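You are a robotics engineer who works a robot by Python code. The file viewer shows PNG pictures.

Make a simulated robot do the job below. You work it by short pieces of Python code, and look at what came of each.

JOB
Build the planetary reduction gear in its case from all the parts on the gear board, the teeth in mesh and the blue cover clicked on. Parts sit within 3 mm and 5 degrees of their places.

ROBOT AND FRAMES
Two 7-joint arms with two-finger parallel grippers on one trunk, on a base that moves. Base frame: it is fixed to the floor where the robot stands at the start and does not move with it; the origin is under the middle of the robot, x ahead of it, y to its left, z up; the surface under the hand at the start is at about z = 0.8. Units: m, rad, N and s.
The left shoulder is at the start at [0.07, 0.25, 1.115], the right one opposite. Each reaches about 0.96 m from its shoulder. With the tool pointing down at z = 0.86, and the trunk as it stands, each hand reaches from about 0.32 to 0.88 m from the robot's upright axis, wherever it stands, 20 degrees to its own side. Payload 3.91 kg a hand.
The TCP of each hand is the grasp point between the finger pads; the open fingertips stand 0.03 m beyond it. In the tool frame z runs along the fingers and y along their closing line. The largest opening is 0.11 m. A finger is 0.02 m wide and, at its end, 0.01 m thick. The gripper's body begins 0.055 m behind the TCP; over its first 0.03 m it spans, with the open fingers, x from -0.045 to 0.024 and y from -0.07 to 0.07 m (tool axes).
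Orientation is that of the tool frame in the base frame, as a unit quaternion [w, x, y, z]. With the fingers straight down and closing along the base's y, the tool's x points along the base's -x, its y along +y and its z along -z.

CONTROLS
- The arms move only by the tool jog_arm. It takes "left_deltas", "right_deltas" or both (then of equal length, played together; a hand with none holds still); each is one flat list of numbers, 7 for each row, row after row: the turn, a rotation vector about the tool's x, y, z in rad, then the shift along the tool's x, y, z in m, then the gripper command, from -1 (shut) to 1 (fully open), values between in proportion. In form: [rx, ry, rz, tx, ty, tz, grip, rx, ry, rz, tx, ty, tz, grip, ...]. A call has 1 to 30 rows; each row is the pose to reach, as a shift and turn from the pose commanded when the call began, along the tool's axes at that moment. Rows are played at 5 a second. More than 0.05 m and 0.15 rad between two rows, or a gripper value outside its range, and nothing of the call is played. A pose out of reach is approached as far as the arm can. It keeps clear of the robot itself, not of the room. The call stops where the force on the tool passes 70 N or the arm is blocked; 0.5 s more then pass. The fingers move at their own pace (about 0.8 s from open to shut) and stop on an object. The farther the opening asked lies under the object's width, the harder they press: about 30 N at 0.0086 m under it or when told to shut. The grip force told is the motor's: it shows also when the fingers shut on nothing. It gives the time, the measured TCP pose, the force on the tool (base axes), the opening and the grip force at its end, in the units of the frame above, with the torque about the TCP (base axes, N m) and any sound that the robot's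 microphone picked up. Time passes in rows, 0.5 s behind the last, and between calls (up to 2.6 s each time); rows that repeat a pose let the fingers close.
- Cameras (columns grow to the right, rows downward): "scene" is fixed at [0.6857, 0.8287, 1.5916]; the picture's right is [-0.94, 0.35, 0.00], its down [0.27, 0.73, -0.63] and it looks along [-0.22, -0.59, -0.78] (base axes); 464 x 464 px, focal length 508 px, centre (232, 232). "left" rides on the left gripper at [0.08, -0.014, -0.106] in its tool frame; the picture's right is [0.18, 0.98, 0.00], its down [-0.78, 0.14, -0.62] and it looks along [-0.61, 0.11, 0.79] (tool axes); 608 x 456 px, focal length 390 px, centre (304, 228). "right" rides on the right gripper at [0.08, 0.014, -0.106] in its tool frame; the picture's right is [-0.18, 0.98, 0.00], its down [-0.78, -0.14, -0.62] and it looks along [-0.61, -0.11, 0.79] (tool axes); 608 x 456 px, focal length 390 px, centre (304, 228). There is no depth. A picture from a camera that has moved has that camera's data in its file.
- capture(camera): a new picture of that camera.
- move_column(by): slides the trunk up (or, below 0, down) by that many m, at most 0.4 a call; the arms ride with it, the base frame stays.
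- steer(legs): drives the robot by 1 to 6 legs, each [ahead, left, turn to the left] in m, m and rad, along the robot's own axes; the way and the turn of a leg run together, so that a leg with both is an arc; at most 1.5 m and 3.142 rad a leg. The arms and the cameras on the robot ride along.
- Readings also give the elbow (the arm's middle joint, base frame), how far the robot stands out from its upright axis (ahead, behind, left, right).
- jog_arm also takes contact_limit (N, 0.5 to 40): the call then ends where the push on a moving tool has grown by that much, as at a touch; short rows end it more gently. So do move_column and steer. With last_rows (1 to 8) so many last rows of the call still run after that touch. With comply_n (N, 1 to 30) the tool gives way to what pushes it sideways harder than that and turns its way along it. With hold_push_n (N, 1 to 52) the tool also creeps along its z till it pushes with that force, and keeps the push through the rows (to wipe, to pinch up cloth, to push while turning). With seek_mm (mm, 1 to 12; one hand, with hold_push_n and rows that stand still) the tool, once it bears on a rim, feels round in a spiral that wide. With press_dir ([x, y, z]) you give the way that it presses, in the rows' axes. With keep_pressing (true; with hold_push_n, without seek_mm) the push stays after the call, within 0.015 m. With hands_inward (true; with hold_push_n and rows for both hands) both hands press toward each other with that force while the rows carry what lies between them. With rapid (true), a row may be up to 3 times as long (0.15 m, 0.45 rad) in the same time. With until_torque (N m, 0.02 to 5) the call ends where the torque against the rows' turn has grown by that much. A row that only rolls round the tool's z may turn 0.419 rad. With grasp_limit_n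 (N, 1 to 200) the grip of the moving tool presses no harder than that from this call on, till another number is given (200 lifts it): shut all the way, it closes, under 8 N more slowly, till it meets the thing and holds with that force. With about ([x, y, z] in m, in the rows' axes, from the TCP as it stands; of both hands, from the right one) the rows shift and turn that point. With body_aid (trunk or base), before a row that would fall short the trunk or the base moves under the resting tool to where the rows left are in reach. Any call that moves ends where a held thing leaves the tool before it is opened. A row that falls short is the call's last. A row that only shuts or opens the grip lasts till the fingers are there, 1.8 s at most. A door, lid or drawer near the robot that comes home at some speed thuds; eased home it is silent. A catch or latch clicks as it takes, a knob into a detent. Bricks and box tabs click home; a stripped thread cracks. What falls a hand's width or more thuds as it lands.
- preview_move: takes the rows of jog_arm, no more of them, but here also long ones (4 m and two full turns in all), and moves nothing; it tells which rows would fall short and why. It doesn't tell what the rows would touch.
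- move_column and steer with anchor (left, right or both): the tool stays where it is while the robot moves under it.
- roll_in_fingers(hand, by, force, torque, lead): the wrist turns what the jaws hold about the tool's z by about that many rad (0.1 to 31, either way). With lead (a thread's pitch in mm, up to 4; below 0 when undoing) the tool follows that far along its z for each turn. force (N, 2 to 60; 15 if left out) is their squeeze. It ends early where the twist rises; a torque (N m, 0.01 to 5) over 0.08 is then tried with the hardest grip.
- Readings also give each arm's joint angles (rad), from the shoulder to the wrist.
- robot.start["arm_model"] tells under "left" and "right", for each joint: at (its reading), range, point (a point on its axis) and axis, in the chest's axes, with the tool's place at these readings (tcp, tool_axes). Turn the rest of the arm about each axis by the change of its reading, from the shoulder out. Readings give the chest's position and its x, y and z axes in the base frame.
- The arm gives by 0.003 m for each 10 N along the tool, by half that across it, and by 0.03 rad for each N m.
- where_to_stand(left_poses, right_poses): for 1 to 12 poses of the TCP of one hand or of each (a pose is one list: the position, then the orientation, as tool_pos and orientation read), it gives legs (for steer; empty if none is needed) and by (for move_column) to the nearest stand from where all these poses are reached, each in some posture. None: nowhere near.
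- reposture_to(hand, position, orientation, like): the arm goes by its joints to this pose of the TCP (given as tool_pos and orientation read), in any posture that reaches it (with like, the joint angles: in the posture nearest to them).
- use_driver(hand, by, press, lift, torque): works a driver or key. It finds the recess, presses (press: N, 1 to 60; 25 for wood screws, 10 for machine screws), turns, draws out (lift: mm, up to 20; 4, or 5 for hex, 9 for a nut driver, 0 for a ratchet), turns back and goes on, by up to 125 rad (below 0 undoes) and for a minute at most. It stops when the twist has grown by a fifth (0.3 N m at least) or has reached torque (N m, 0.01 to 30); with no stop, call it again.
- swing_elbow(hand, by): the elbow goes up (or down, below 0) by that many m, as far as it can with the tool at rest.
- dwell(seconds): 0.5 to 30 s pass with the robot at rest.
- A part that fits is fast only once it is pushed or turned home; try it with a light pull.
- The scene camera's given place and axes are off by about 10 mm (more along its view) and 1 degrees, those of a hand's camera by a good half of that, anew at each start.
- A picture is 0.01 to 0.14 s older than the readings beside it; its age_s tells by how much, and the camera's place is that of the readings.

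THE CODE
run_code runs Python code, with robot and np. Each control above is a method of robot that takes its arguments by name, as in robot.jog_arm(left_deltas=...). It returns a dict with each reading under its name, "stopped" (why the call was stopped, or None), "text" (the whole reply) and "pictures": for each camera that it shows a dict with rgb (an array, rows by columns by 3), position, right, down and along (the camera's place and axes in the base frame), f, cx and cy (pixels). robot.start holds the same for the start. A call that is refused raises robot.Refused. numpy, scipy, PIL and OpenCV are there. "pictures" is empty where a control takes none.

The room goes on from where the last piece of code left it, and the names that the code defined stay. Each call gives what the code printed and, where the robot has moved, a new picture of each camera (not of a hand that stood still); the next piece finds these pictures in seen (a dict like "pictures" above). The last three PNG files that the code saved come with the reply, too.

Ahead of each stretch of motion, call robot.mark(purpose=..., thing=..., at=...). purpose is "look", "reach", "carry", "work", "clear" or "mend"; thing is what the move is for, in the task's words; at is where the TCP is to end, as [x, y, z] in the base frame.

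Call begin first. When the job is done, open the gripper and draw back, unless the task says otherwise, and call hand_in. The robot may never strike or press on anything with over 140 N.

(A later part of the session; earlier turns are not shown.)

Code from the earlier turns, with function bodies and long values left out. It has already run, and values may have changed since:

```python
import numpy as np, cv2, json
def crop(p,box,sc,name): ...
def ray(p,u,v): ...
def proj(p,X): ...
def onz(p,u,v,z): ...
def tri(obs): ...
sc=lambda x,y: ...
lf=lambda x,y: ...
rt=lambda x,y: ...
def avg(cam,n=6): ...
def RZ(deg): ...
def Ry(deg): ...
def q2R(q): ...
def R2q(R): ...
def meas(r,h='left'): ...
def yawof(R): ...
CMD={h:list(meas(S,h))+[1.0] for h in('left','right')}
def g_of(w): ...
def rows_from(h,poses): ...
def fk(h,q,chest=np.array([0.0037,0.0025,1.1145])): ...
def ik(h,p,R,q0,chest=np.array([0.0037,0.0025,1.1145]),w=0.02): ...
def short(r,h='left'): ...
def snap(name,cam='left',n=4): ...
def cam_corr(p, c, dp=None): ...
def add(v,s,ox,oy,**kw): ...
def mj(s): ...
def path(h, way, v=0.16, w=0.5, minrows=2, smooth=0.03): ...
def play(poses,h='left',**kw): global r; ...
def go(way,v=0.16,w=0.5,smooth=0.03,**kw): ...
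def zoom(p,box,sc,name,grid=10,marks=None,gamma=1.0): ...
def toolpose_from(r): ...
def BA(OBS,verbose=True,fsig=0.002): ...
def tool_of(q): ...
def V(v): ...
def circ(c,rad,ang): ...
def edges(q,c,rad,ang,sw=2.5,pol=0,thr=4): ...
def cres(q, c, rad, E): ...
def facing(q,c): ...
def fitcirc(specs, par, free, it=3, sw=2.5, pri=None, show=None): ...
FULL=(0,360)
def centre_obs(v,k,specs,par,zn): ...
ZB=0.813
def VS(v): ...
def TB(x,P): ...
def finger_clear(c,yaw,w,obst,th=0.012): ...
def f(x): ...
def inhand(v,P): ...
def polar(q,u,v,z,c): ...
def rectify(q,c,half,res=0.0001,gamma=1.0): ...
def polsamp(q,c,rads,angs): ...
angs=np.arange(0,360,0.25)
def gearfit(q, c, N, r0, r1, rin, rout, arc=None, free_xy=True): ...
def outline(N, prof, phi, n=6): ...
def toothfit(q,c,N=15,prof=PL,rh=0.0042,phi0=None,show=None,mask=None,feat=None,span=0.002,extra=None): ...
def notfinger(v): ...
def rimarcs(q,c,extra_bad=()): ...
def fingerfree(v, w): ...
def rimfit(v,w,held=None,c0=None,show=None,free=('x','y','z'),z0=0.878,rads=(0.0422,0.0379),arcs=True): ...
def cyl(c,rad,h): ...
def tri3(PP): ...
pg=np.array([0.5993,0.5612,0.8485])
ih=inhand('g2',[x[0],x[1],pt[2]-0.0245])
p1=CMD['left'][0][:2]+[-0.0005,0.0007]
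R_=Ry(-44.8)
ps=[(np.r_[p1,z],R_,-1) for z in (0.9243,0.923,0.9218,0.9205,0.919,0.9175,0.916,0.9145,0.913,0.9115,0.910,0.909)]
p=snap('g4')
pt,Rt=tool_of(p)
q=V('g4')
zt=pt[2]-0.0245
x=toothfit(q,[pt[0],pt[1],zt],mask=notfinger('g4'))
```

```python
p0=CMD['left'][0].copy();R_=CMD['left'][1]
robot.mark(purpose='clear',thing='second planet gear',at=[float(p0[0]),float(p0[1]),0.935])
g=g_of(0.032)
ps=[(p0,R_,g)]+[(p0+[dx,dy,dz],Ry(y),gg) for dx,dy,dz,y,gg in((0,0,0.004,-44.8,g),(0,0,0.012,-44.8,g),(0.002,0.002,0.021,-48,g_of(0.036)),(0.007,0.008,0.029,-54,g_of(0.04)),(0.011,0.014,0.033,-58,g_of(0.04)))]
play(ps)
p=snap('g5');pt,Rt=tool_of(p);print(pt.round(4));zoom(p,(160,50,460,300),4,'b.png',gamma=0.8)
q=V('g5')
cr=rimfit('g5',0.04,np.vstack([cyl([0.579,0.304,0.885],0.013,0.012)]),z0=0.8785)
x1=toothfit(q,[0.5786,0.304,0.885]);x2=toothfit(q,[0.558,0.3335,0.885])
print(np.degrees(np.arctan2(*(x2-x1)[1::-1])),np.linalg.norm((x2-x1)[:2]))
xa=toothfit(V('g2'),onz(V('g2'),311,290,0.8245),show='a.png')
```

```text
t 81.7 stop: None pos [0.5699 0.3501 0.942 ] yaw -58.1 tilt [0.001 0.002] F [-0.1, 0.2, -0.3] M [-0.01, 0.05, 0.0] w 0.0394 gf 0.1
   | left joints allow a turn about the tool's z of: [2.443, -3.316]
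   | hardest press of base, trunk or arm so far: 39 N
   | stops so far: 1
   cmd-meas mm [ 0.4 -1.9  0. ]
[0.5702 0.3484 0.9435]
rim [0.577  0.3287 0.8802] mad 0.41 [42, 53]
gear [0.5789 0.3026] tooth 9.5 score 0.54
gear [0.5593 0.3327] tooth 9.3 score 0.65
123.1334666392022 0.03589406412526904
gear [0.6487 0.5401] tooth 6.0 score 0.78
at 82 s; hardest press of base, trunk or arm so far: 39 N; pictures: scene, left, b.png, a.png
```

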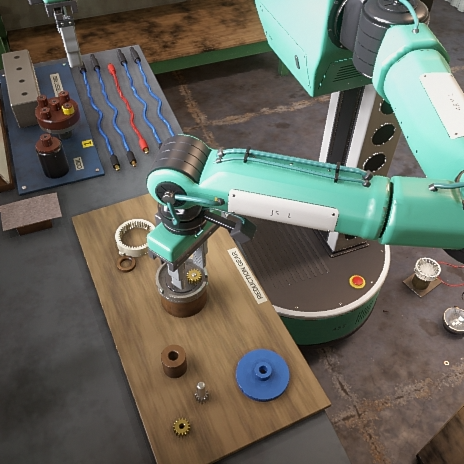

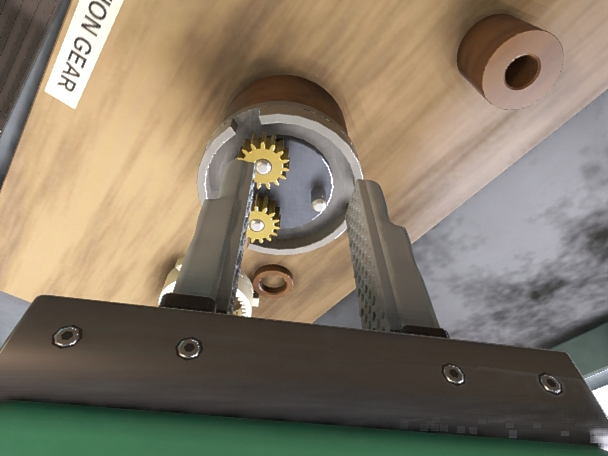

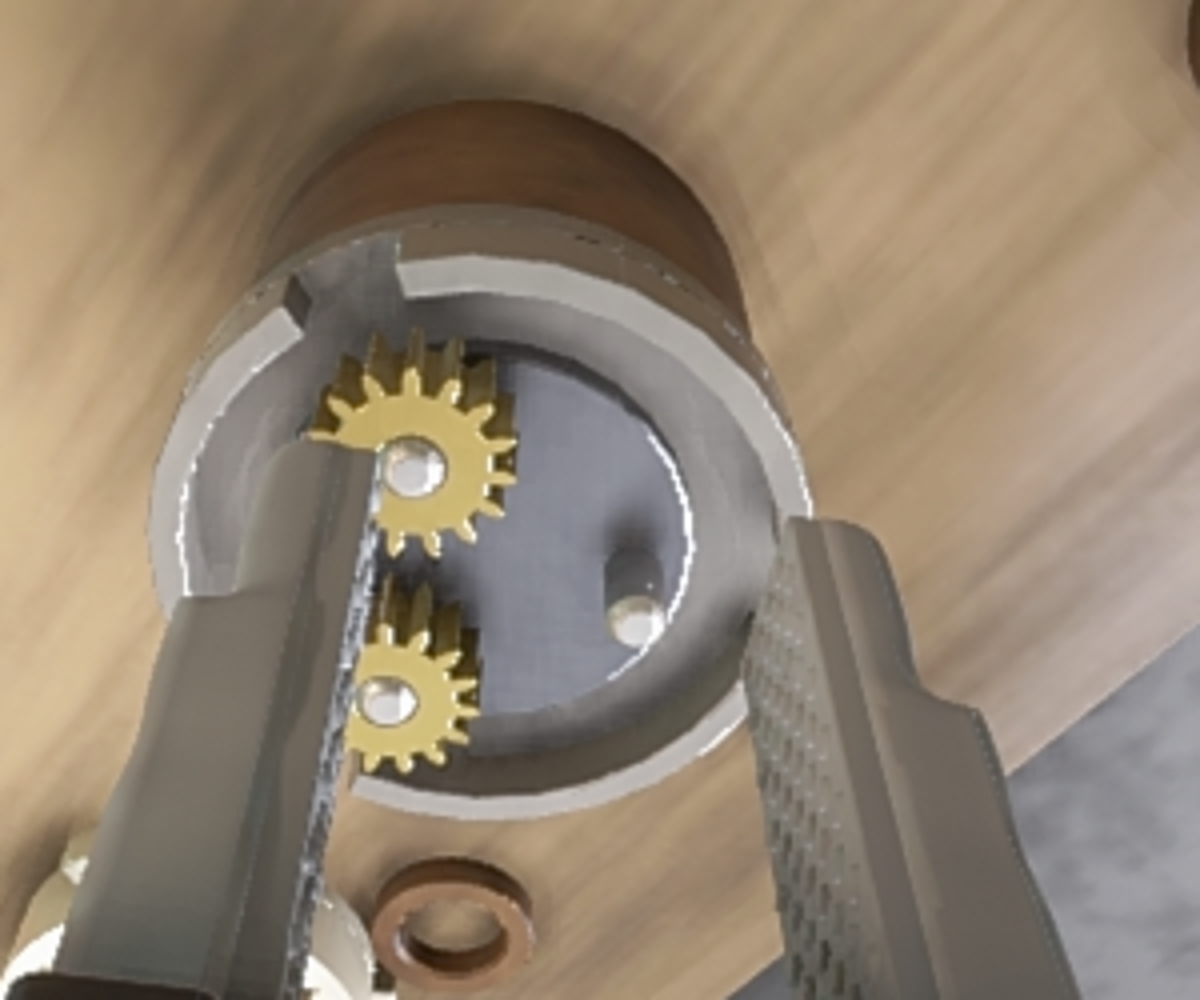

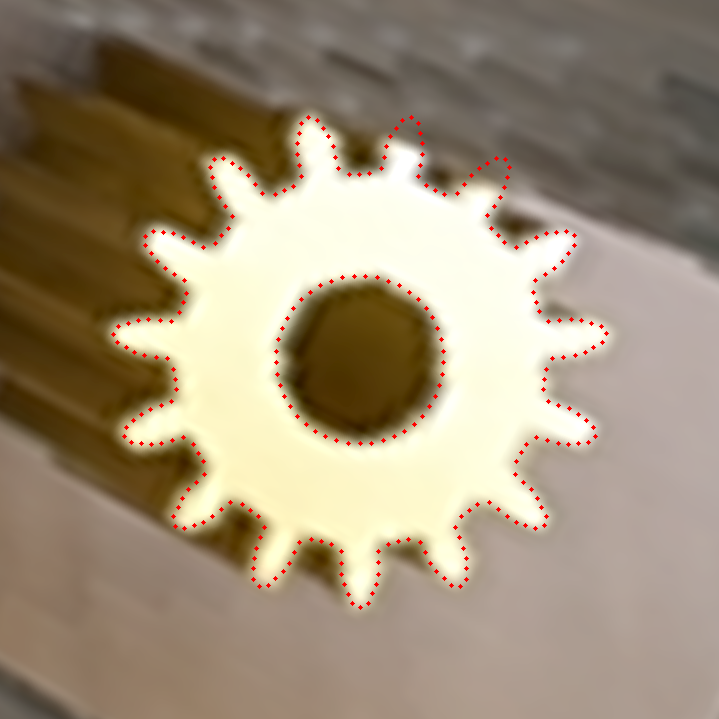

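```python
tri3([onz(q,160+u/4,50+v/4,0.886) for u,v in[(414,468),(387,701),(636,622)]])
robot.mark(purpose='reach',thing='third planet gear',at=[0.6487,0.5401,0.849])
g=g_of(0.038)
go([((0.61,0.45,0.945),Ry(-90),g),((0.646,0.535,0.92),Ry(-118),g),((0.6487,0.5401,0.88),Ry(-120),g)],v=0.13,w=0.55,smooth=0.02)
p=snap('h1');print(tool_of(p)[0].round(4))
x=toothfit(V('h1'),[0.6487,0.5401,0.8245],show='a.png',span=0.003)
```

```text
centre [0.5772 0.3237] r [20.32 20.31 20.08] ang [152.5 -86.8  32.8]
t 84.9 stop: None pos [0.6478 0.5403 0.8782] yaw -120.0 tilt [-0.003 -0.002] F [-0.6, -0.3, 0.4] M [0.0, 0.03, 0.01] w 0.0389 gf 0.0
   | left joints allow a turn about the tool's z of: [0.873, -5.061]
   | hardest press of base, trunk or arm so far: 39 N
   | stops so far: 1
   cmd-meas mm [ 0.9 -0.2  1.8]
[0.6466 0.5415 0.8805]
gear [0.6481 0.5415] tooth 6.1 score 0.80
at 85 s; hardest press of base, trunk or arm so far: 39 N; pictures: scene, left, a.png
```

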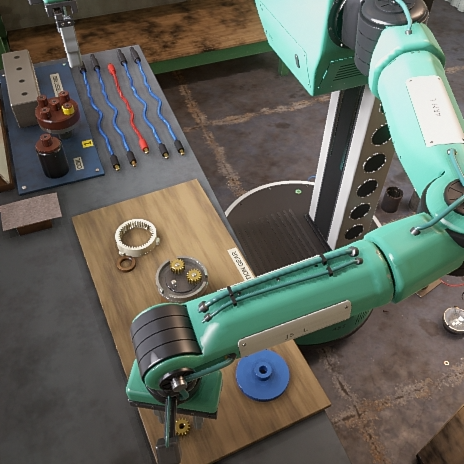

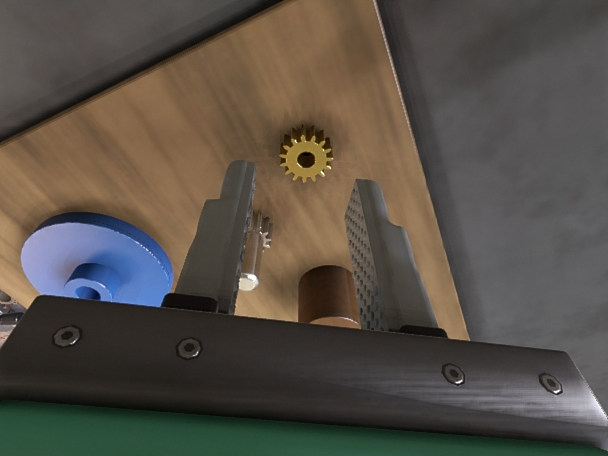

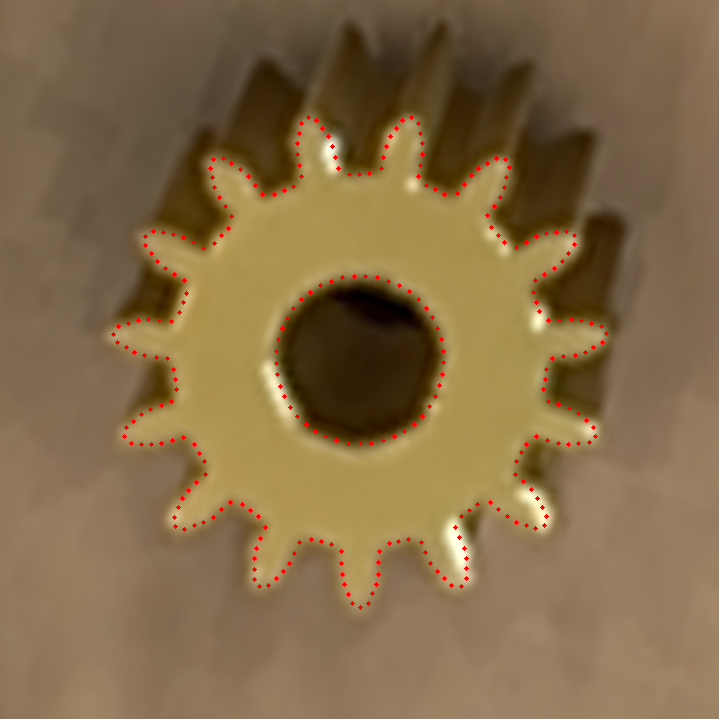

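```python
pg=np.array([0.6487,0.5410,0.8487]);R_=Ry(-120)
ps=path('left',[(pg,R_,g_of(0.034))],v=0.06)
ps+=[(pg,R_,-1.0)]
play(ps)
p=snap('h2');pt,Rt=tool_of(p);print(pt.round(4))
x=toothfit(V('h2'),[pt[0],pt[1],pt[2]-0.0245],show='a.png',mask=notfinger('h2'),span=0.003)
ih=inhand('h2',[x[0],x[1],pt[2]-0.0245]);print(ih.round(4),'tooth - yaw',(x[2]-yawof(Rt))%24)
```

```text
t 86.9 stop: None pos [0.6477 0.5421 0.8474] yaw -119.8 tilt [0.004 0.   ] F [0.9, 1.1, 0.0] M [-0.08, 0.0, 0.01] w 0.0238 gf 29.8
   | left joints allow a turn about the tool's z of: [0.873, -5.061]
   | hardest press of base, trunk or arm so far: 39 N
   | stops so far: 1
   cmd-meas mm [ 1.  -1.1  1.3]
[0.6471 0.5412 0.8486]
gear [0.647  0.5412] tooth 6.0 score 0.73
[-0.     -0.0002  0.0245] tooth - yaw 5.913781862786891
at 87 s; hardest press of base, trunk or arm so far: 39 N; pictures: scene, left, a.png
```

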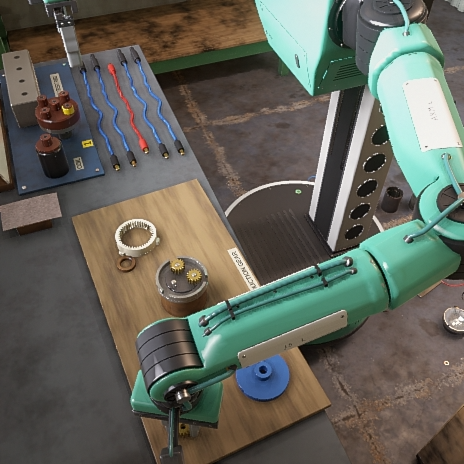

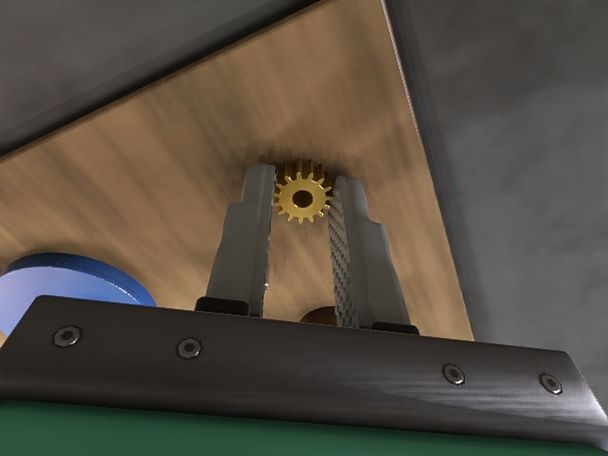

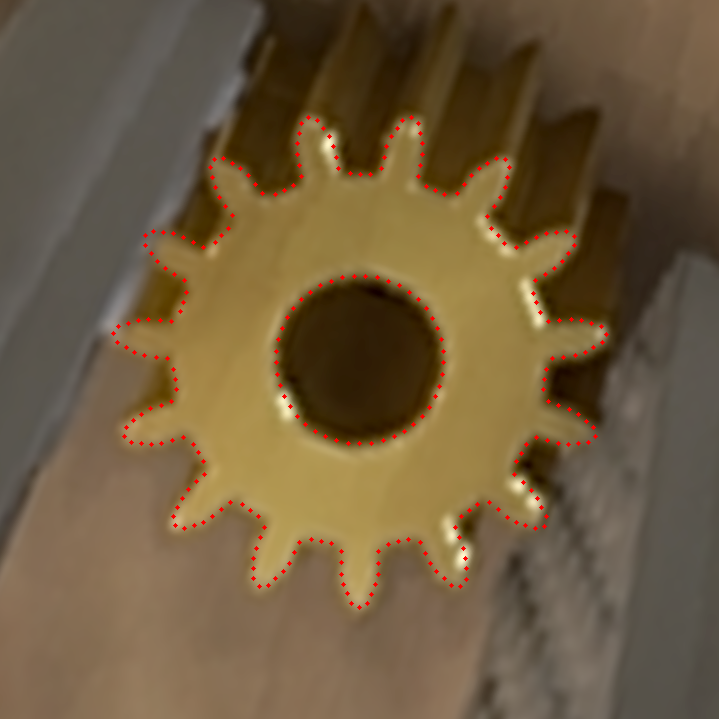

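```python
crg=rimfit('g5',0.04,np.vstack([cyl([0.579,0.304,0.885],0.013,0.012)]),c0=[0.577,0.3245],z0=0.8795)
m5,a5=tri3([onz(V('g5'),160+u/4,50+v/4,crg[2]+0.0062) for u,v in[(414,468),(387,701),(636,622)]])
PIN3=onz(V('g5'),160+636/4,50+622/4,crg[2]+0.0062)[:2]-crg[:2];print(PIN3)
robot.mark(purpose='carry',thing='third planet gear',at=[0.594,0.3355,0.91])
R_=Ry(-140.4)
go([((0.6487,0.541,0.905),Ry(-120),-1),((0.64,0.50,0.94),Ry(-124),-1),((0.598,0.352,0.947),Ry(-139),-1),((0.594,0.3355,0.94),R_,-1),((0.594,0.3355,0.9255),R_,-1)],v=0.11,smooth=0.015)
p=snap('h3');pt,Rt=tool_of(p);print(pt.round(4));zoom(p,(160,50,460,300),4,'b.png',gamma=0.8)
q=V('h3');zt=pt[2]-0.0245
x=toothfit(q,[pt[0],pt[1],zt],mask=notfinger('h3'));xh=x.copy()
print(inhand('h3',[x[0],x[1],zt]).round(4))
CASE=np.array([0.577,0.325])
cr=rimfit('h3',0.0238,cyl([x[0],x[1],zt],0.013,0.012),show='c.png',z0=0.8788)
print('pin',cr[:2]+PIN3,'offset',(cr[:2]+PIN3-xh[:2])*1000)
```

```text
rim [0.577  0.3246 0.881 ] mad 0.13 [128, 120]
centre [0.5767 0.3244] r [20.16 20.15 19.93] ang [152.5 -86.8  32.8]
[0.01642683 0.01061126]
t 90.8 stop: None pos [0.5936 0.3361 0.9244] yaw -140.4 tilt [ 0.001 -0.002] F [-0.1, -0.2, -0.2] M [-0.02, 0.02, 0.02] w 0.0238 gf 29.5
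   | left joints allow a turn about the tool's z of: [1.047, -4.712]
   | hardest press of base, trunk or arm so far: 39 N
   | stops so far: 1
   cmd-meas mm [ 0.4 -0.6  1.1]
[0.594  0.3352 0.9245]
gear [0.5939 0.3353] tooth 9.3 score 0.76
[ 0.     -0.0002  0.0245]
rim [0.5793 0.3249 0.8791] mad 0.14 [114, 105]
pin [0.59569758 0.33546787] offset [1.7719695  0.14489268]
at 91 s; hardest press of base, trunk or arm so far: 39 N; pictures: scene, left, b.png, c.png
```

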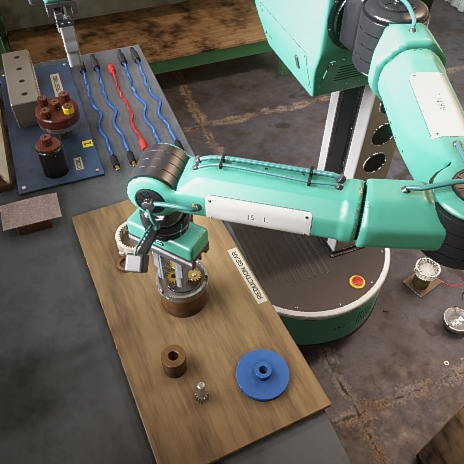

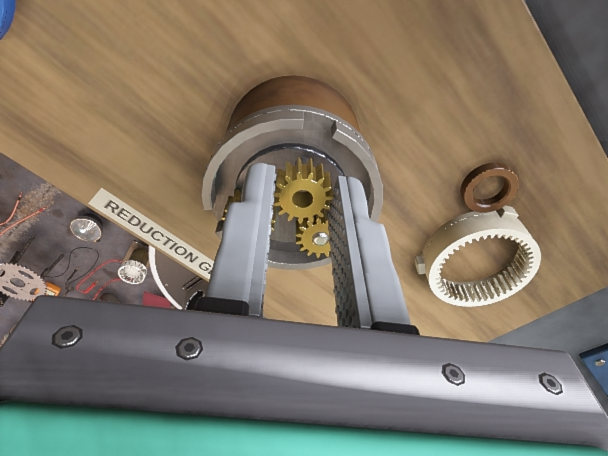

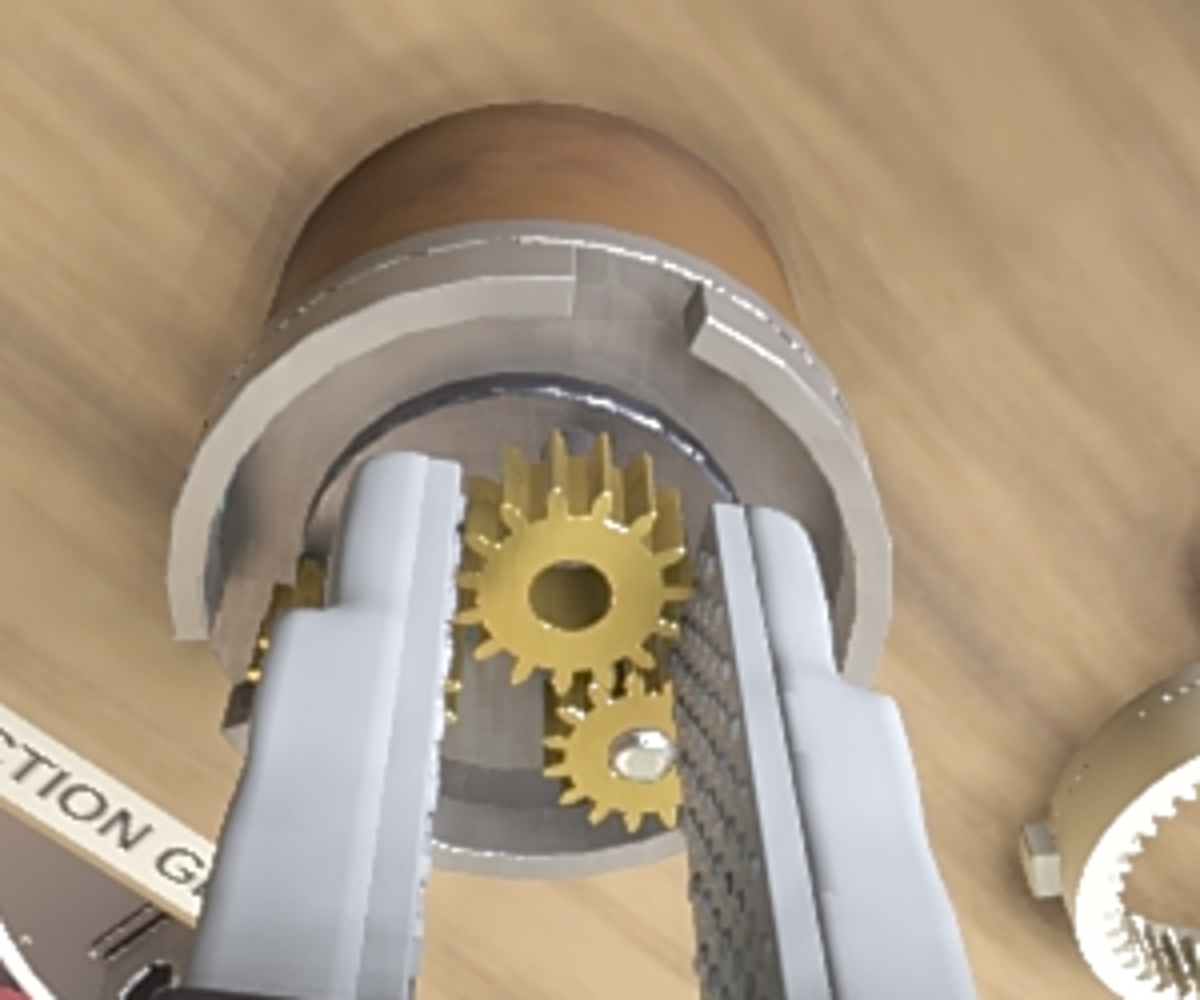

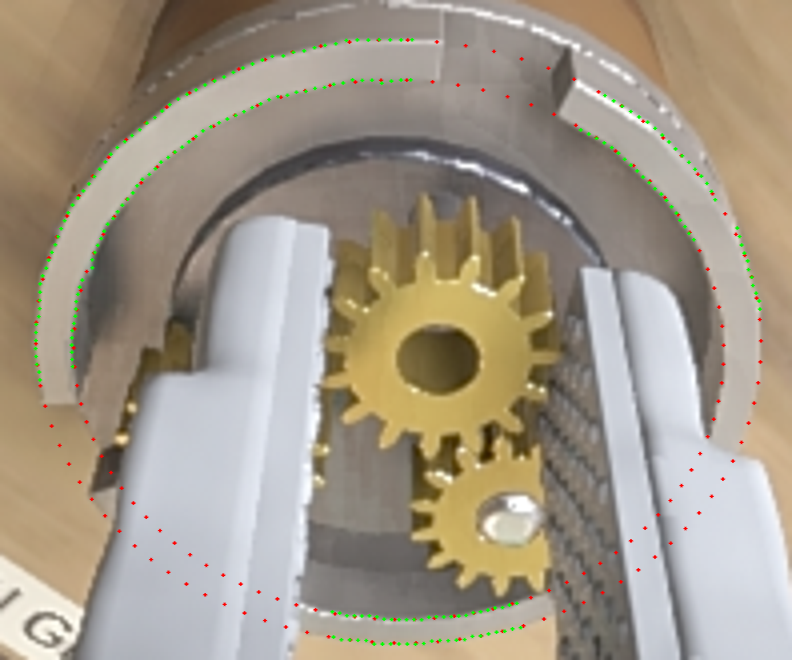

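```python
P1=onz(q,160+643/4,50+757/4,cr[2]+0.0062);pin=P1[:2]+0.03507*np.array([np.cos(np.radians(63)),np.sin(np.radians(63))]);print(P1,pin,(pin-xh[:2])*1000)
off=((pin-xh[:2])+(cr[:2]+PIN3-xh[:2]))/2
if np.linalg.norm(pin-cr[:2]-PIN3)<0.0012:
    p1=CMD['left'][0][:2]+off+[-0.0001,0];R_=Ry(-140.3)
    ps=[(np.r_[p1,z],R_,-1) for z in (0.925,0.924,0.9228,0.9215,0.920,0.9185,0.917,0.9153,0.9136,0.912,0.9107,0.9098)]
    play(ps,contact_limit=8)
    p=snap('h4');pt,Rt=tool_of(p);print(pt.round(4));zoom(p,(160,50,460,300),4,'b.png',gamma=0.8)
    q=V('h4');zt=pt[2]-0.0245
    x=toothfit(q,[pt[0],pt[1],zt],mask=notfinger('h4'));xh=x.copy()
    print(inhand('h4',[x[0],x[1],zt]).round(4))
```

```text
[0.57923087 0.30421575 0.88527035] [0.59515231 0.33546335] [1.22670105 0.14036668]
t 93.4 stop: None pos [0.5959 0.3362 0.9101] yaw -140.4 tilt [0. 0.] F [-0.3, 0.7, 0.4] M [0.0, 0.04, 0.03] w 0.0238 gf 29.9
   | left joints allow a turn about the tool's z of: [1.047, -4.712]
   | hardest press of base, trunk or arm so far: 39 N
   | stops so far: 1
   cmd-meas mm [-0.5 -0.6 -0.3]
[0.5953 0.3364 0.9101]
gear [0.5953 0.3365] tooth 9.3 score 0.77
[ 0.     -0.0002  0.0245]
at 93 s; hardest press of base, trunk or arm so far: 39 N; pictures: scene, left, b.png
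```

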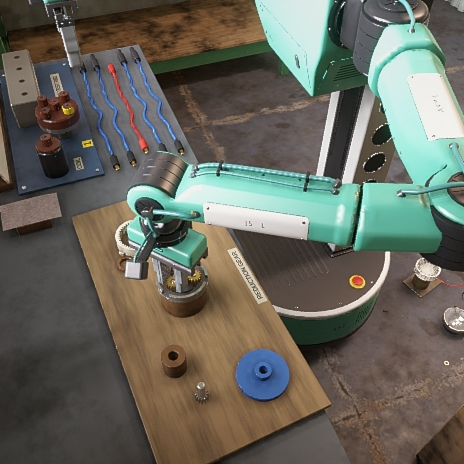

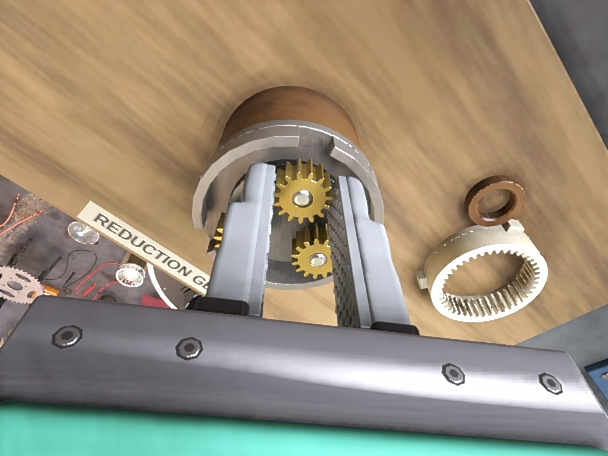

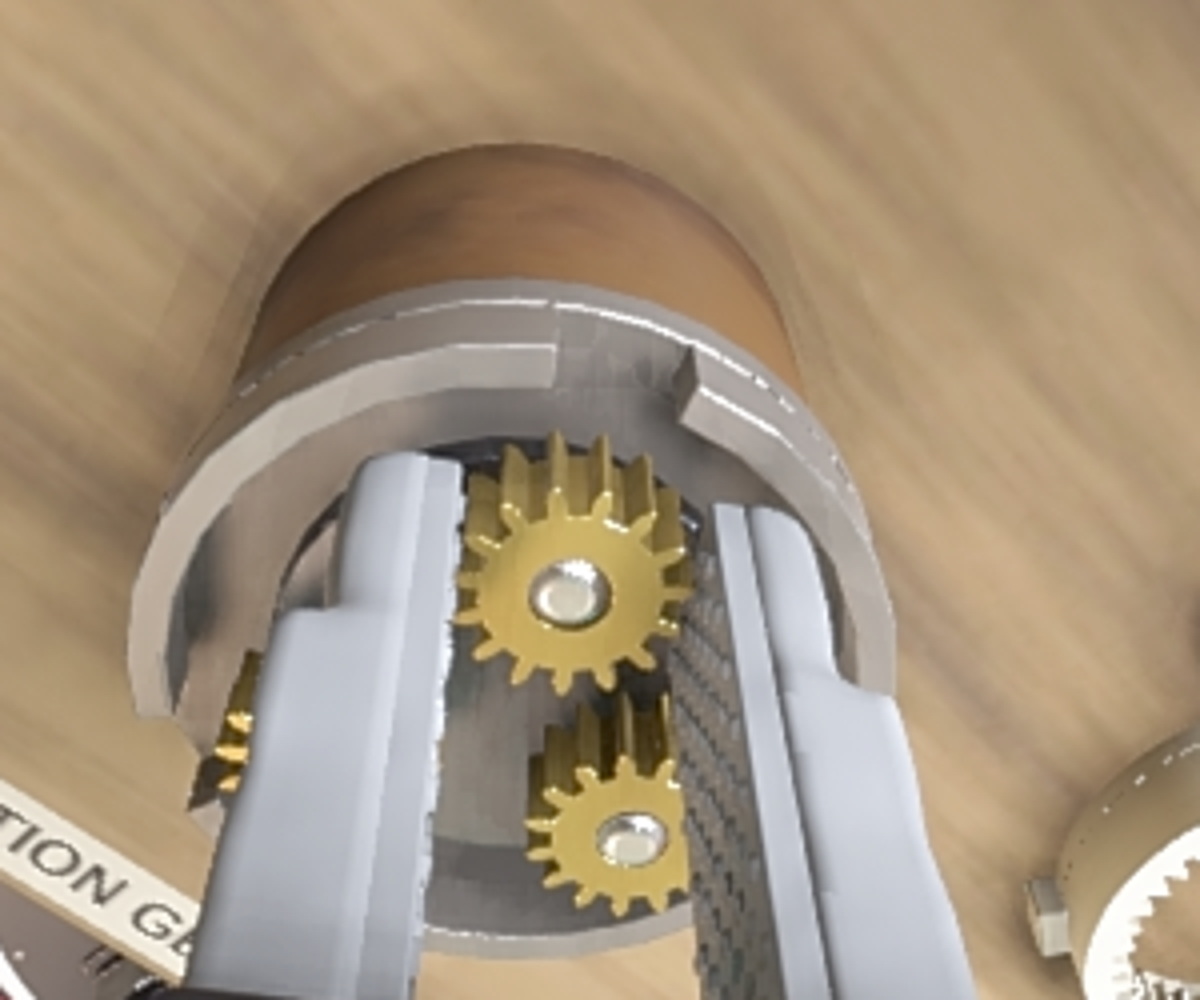

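```python
p0=CMD['left'][0].copy();R_=CMD['left'][1]
robot.mark(purpose='clear',thing='third planet gear',at=[0.586,0.322,0.938])
g=g_of(0.031)
ps=[(p0,R_,g)]+[(p0+[dx,dy,dz],Ry(y),gg) for dx,dy,dz,y,gg in((0,0,0.004,-140.3,g),(0,0,0.012,-140.3,g),(-0.002,-0.002,0.020,-138,g_of(0.06)),(-0.005,-0.007,0.026,-133,g_of(0.09)),(-0.008,-0.012,0.028,-129,g_of(0.09)))]
play(ps)
p=snap('h5');pt,Rt=tool_of(p);print(pt.round(4));zoom(p,(160,30,460,280),4,'b.png',gamma=0.8)
def train(v,w,th=32.8,c0=None,held=None,fit=(0,1,2)):
    q=V(v);cr=rimfit(v,w,held,c0=c0,z0=0.879);xs=[]
    for k in fit:
        a=np.radians(th+120*k);xs.append(toothfit(q,[cr[0]+0.02025*np.cos(a),cr[1]+0.02025*np.sin(a),cr[2]+0.0062],span=0.0015))
    if len(xs)==3:
        m,a=tri3(xs);print('carrier - rim',((m-cr[:2])*1000).round(1))
    return cr,xs
cr,xs=train('h5',0.09,c0=[0.5785,0.325])
q=V('h4');c0=onz(q,488,281,0.8355)
rg=fitcirc([(q,'zt','ro',FULL,0)],dict(x=c0[0],y=c0[1],zt=0.8355,ro=.0375),['x','y','ro'],show='a.png',sw=5,it=4)
```

```text
t 95.6 stop: None pos [0.5875 0.3244 0.9379] yaw -129.1 tilt [ 0.001 -0.006] F [-0.4, 0.3, 0.6] M [-0.03, -0.02, 0.02] w 0.0897 gf 0.1
   | left joints allow a turn about the tool's z of: [1.396, -4.538]
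   | hardest press of base, trunk or arm so far: 39 N
   | stops so far: 1
   cmd-meas mm [-0.1 -0.8 -0.1]
[0.588  0.3241 0.9391]
rim [0.579  0.3252 0.8798] mad 0.13 [182, 184]
gear [0.5958 0.3358] tooth 9.4 score 0.86
gear [0.5608 0.3348] tooth 7.9 score 0.84
gear [0.5794 0.3048] tooth 7.7 score 0.79
centre [0.5786 0.3251] r [20.17 20.32 20.37] ang [ 31.9 151.5 -87.9]
carrier - rim [-0.4 -0.1]
{'x': 0.6235, 'y': 0.1759, 'zt': 0.8355, 'ro': 0.0376} mad px 0.13 [118]
at 96 s; hardest press of base, trunk or arm so far: 39 N; pictures: scene, left, b.png, a.png
```

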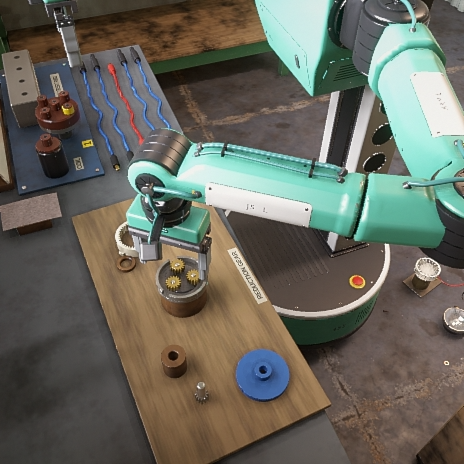

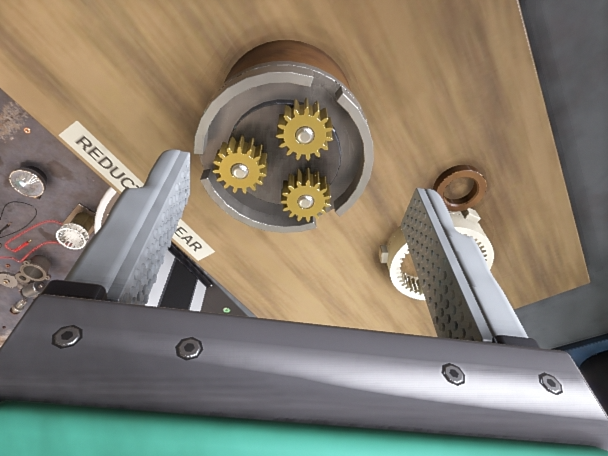

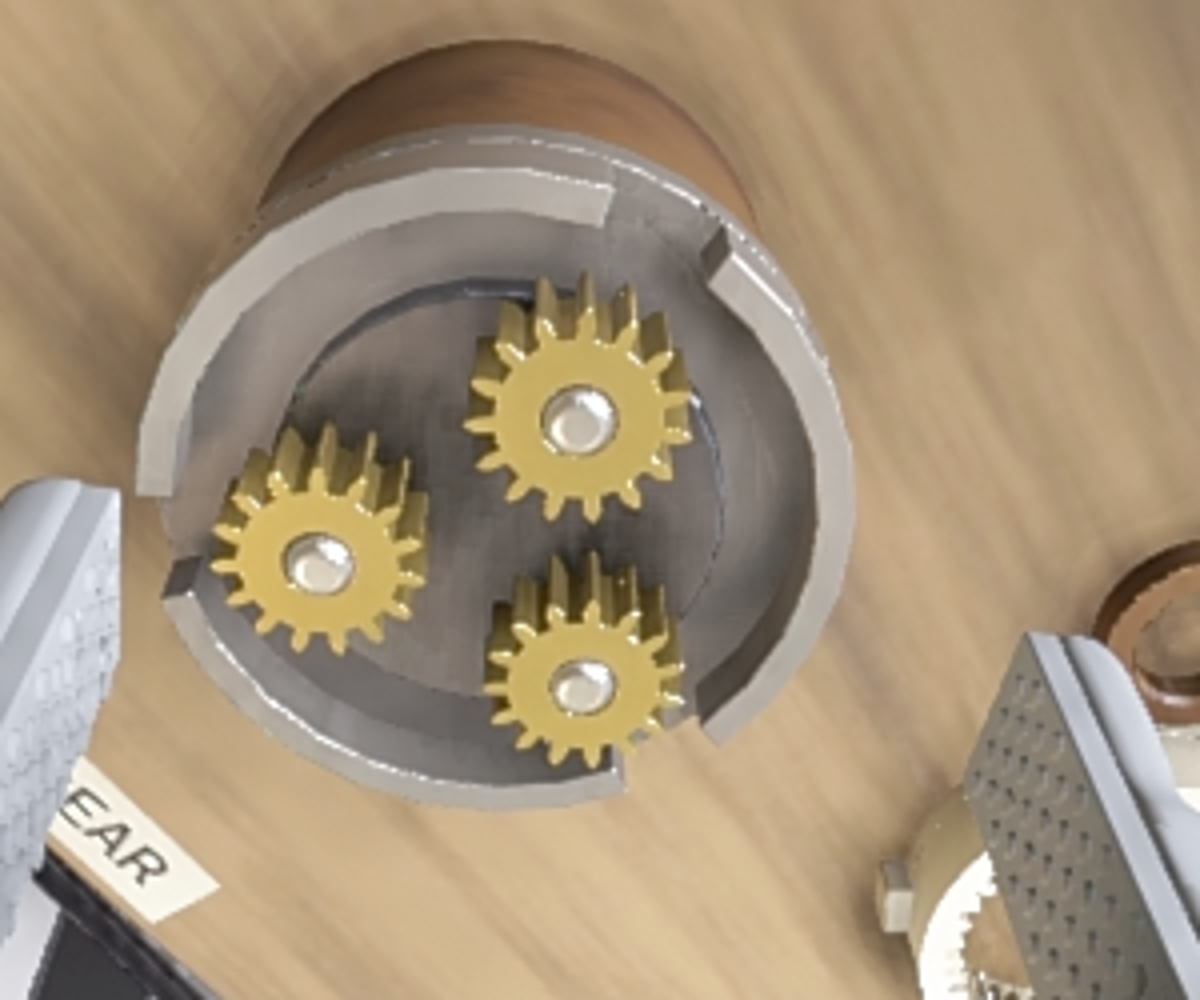

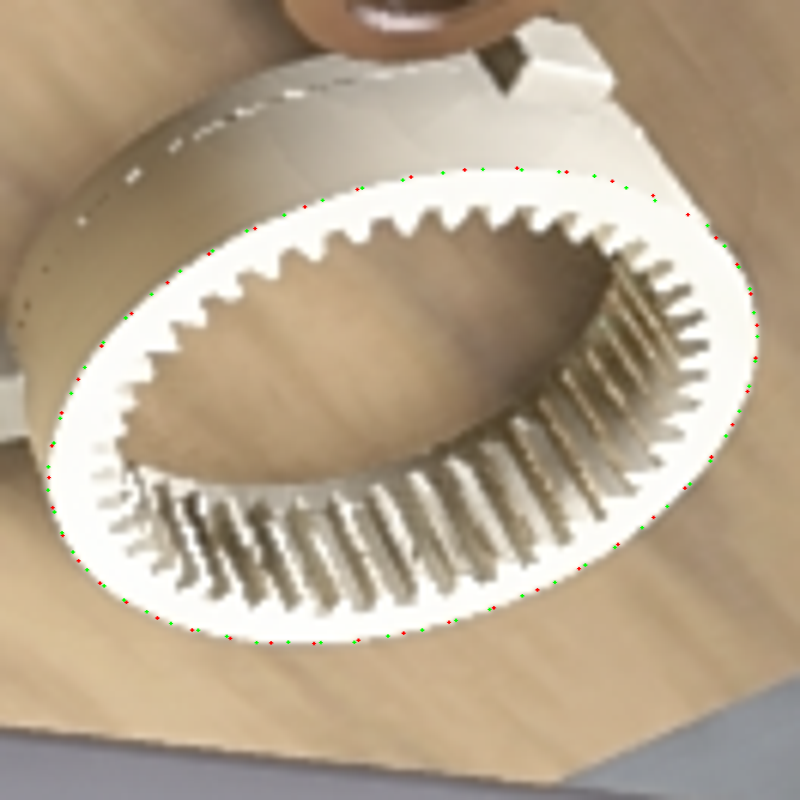

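```python
q=V('h5');cc=cr[:2]
for x_,y_ in[(614,184),(606,224),(731,252),(708,285),(138,495),(171,495),(163,597),(193,595),(625,790),(622,768),(718,743),(701,725)]: print((x_,y_),polar(q,160+x_/4,30+y_/4,cr[2],cc))
robot.mark(purpose='reach',thing='ring gear',at=[0.623,0.176,0.8565])
g=g_of(0.092)
go([((0.603,0.26,0.938),Ry(-129),g),((0.621,0.182,0.915),Ry(-129),g),((0.623,0.176,0.885),Ry(-129),g)],v=0.13,smooth=0.02)
p=snap('i1');print(tool_of(p)[0].round(4));zoom(p,(160,60,460,310),4,'b.png',gamma=1.3)
q=V('i1')
rg=fitcirc([(q,'zt','ro',FULL,0)],dict(x=.6235,y=.1759,zt=0.8355,ro=.0376),['x','y','zt'],show='a.png',sw=4,it=4)
def ringphase(q,c,rr=(0.0312,0.0322),sect=None):
    Pm=polsamp(q,c,np.linspace(rr[0],rr[1],4),angs).mean(0)[:,2];A=[];B=[];W=[];out=[]
    for a0 in np.arange(0,360,360/14):
        m=((angs-a0)%360)<360/14;v=Pm[m]-Pm[m].mean();z=(v*np.exp(1j*42*np.radians(angs[m]))).mean()
        out.append((round(a0+360/28),round(abs(z)),round(float((np.degrees(np.angle(z))/42+360/84)%(360/42)),2)))
    print('gap phase by sector',out);return out
ringphase(q,[rg['x'],rg['y'],rg['zt']]);
```

```text
(614, 184) (43.3, 0.0426)
(606, 224) (42.6, 0.0385)
(731, 252) (23.9, 0.0422)
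(708, 285) (23.3, 0.038)
(138, 495) (143.9, 0.0421)
(171, 495) (143.2, 0.0383)
(163, 597) (162.8, 0.042)
(193, 595) (163.5, 0.0383)
(625, 790) (-96.5, 0.042)
(622, 768) (-95.1, 0.0383)
(718, 743) (-76.8, 0.0418)
(701, 725) (-76.5, 0.038)
t 97.8 stop: None pos [0.6237 0.1736 0.8847] yaw -129.1 tilt [-0.002  0.004] F [0.1, 0.0, -0.4] M [0.0, -0.01, 0.0] w 0.0917 gf 0.0
   | left joints allow a turn about the tool's z of: [1.571, -4.189]
   | hardest press of base, trunk or arm so far: 39 N
   | stops so far: 1
   cmd-meas mm [-0.7  2.4  0.3]
[0.6227 0.175  0.8847]
{'x': 0.6245, 'y': 0.1776, 'zt': 0.8405, 'ro': 0.0376} mad px 0.31 [70]
gap phase by sector [(13, 1, 5.51), (39, 0, 2.95), (64, 0, 7.5), (90, 0, 5.54), (116, 0, 7.81), (141, 2, 3.02), (167, 8, 2.85), (193, 19, 2.9), (219, 20, 2.02), (244, 18, 0.39), (270, 37, 8.12), (296, 31, 6.77), (321, 27, 5.81), (347, 14, 5.74)]
at 98 s; hardest press of base, trunk or arm so far: 39 N; pictures: scene, left, b.png, a.png
```

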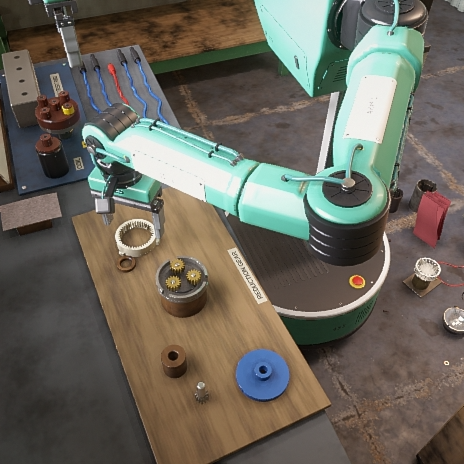

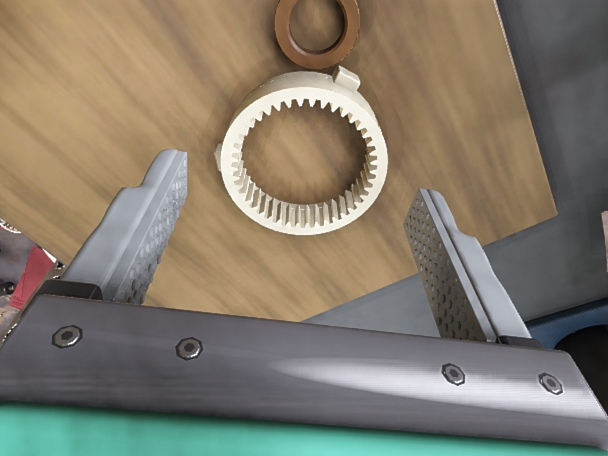

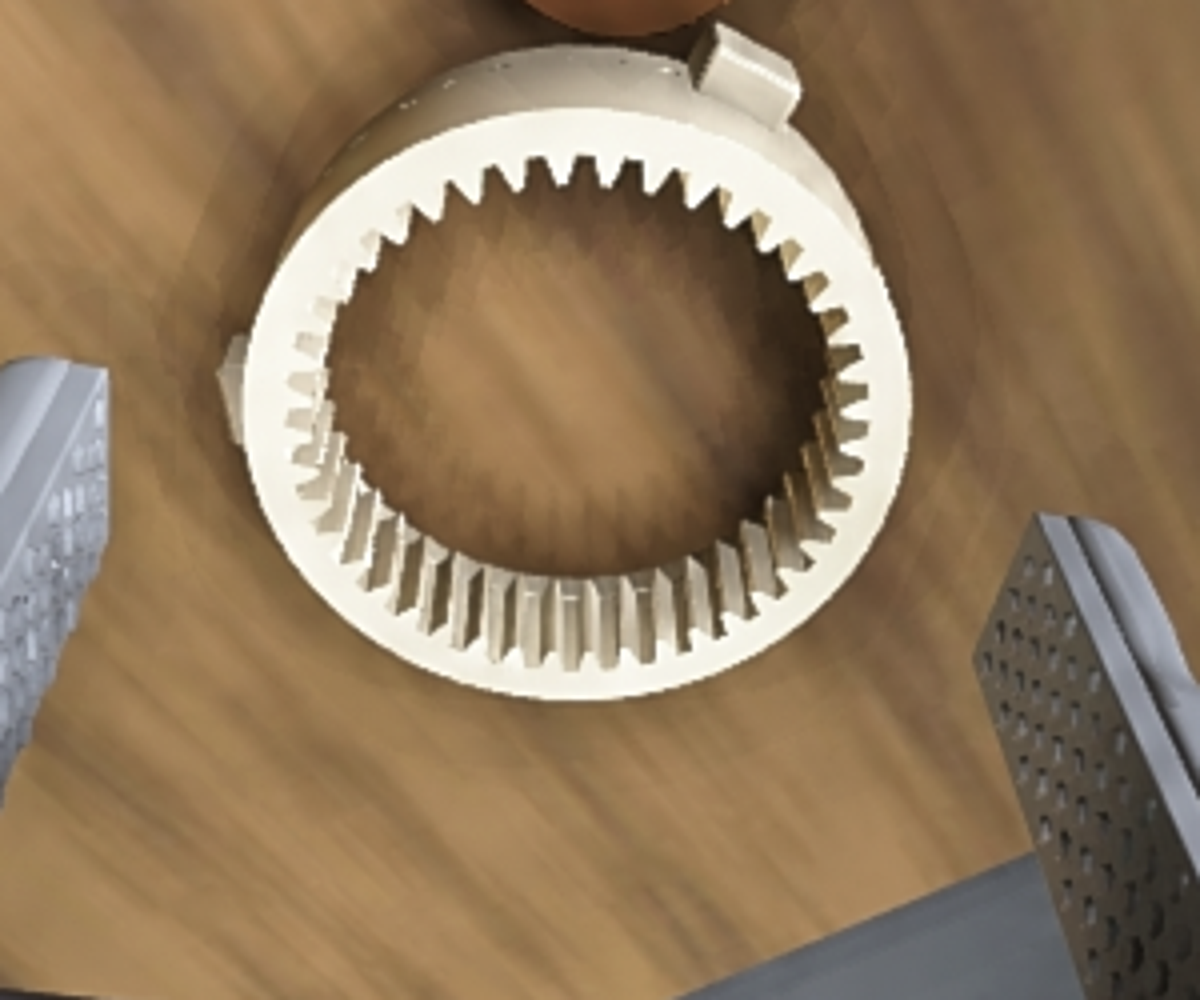

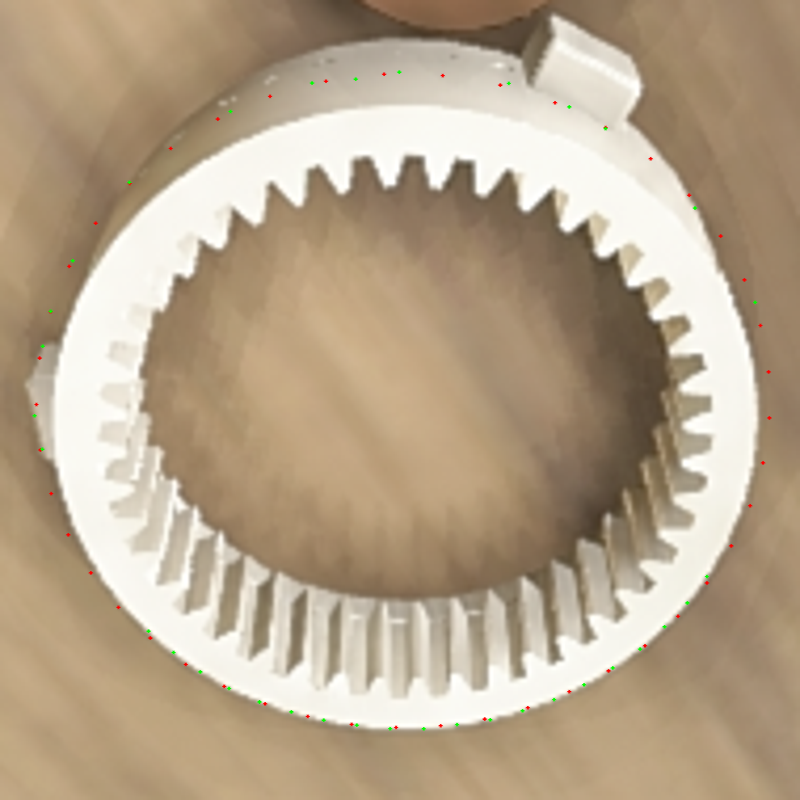

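```python
def circ_from_px(q,pts,z):
    P=np.array([onz(q,u,v,z)[:2] for u,v in pts]);A=np.c_[2*P,np.ones(len(P))];s=np.linalg.lstsq(A,(P**2).sum(1),rcond=None)[0]
    return s[0],s[1],np.sqrt(s[2]+s[0]**2+s[1]**2)
cx_,cy_,r_=circ_from_px(q,[(160+a/4,60+b/4) for a,b in[(585,108),(243,400),(912,400),(580,701)]],0.8355);print(cx_,cy_,r_)
rg=fitcirc([(q,'zt','ro',FULL,0)],dict(x=cx_,y=cy_,zt=0.8355,ro=r_),['x','y','ro'],show='a.png',sw=2,it=3)
c=[rg['x'],rg['y'],rg['zt']];ringphase(q,c)
zoom(q,(240,180,370,240),10,'b.png',gamma=1.5)
for z in(0.822,0.823):print([polar(q,160+a/4,60+b/4,z,c) for a,b in[(697,88),(722,53),(803,92),(780,127)]])
print([polar(q,160+a/4,60+b/4,ZB,c) for a,b in[(718,23),(795,62)]])
```

```text
0.6226536811854126 0.17361363537197122 0.03756774925912696
{'x': 0.6226, 'y': 0.1737, 'zt': 0.8355, 'ro': 0.0376} mad px 0.12 [118]
gap phase by sector [(13, 35, 0.1), (39, 48, 0.1), (64, 55, 8.57), (90, 32, 8.09), (116, 4, 7.91), (141, 12, 8.3), (167, 14, 0.16), (193, 23, 0.44), (219, 20, 0.54), (244, 19, 0.17), (270, 37, 0.44), (296, 33, 0.24), (321, 34, 8.54), (347, 41, 8.49)]
[(41.4, 0.0374), (39.9, 0.0417), (26.6, 0.0423), (26.1, 0.038)]
[(41.6, 0.0377), (40.2, 0.0419), (27.0, 0.0425), (26.5, 0.0382)]
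[(39.8, 0.0423), (26.7, 0.0427)]
at 98 s; hardest press of base, trunk or arm so far: 39 N; pictures: a.png, b.png
```

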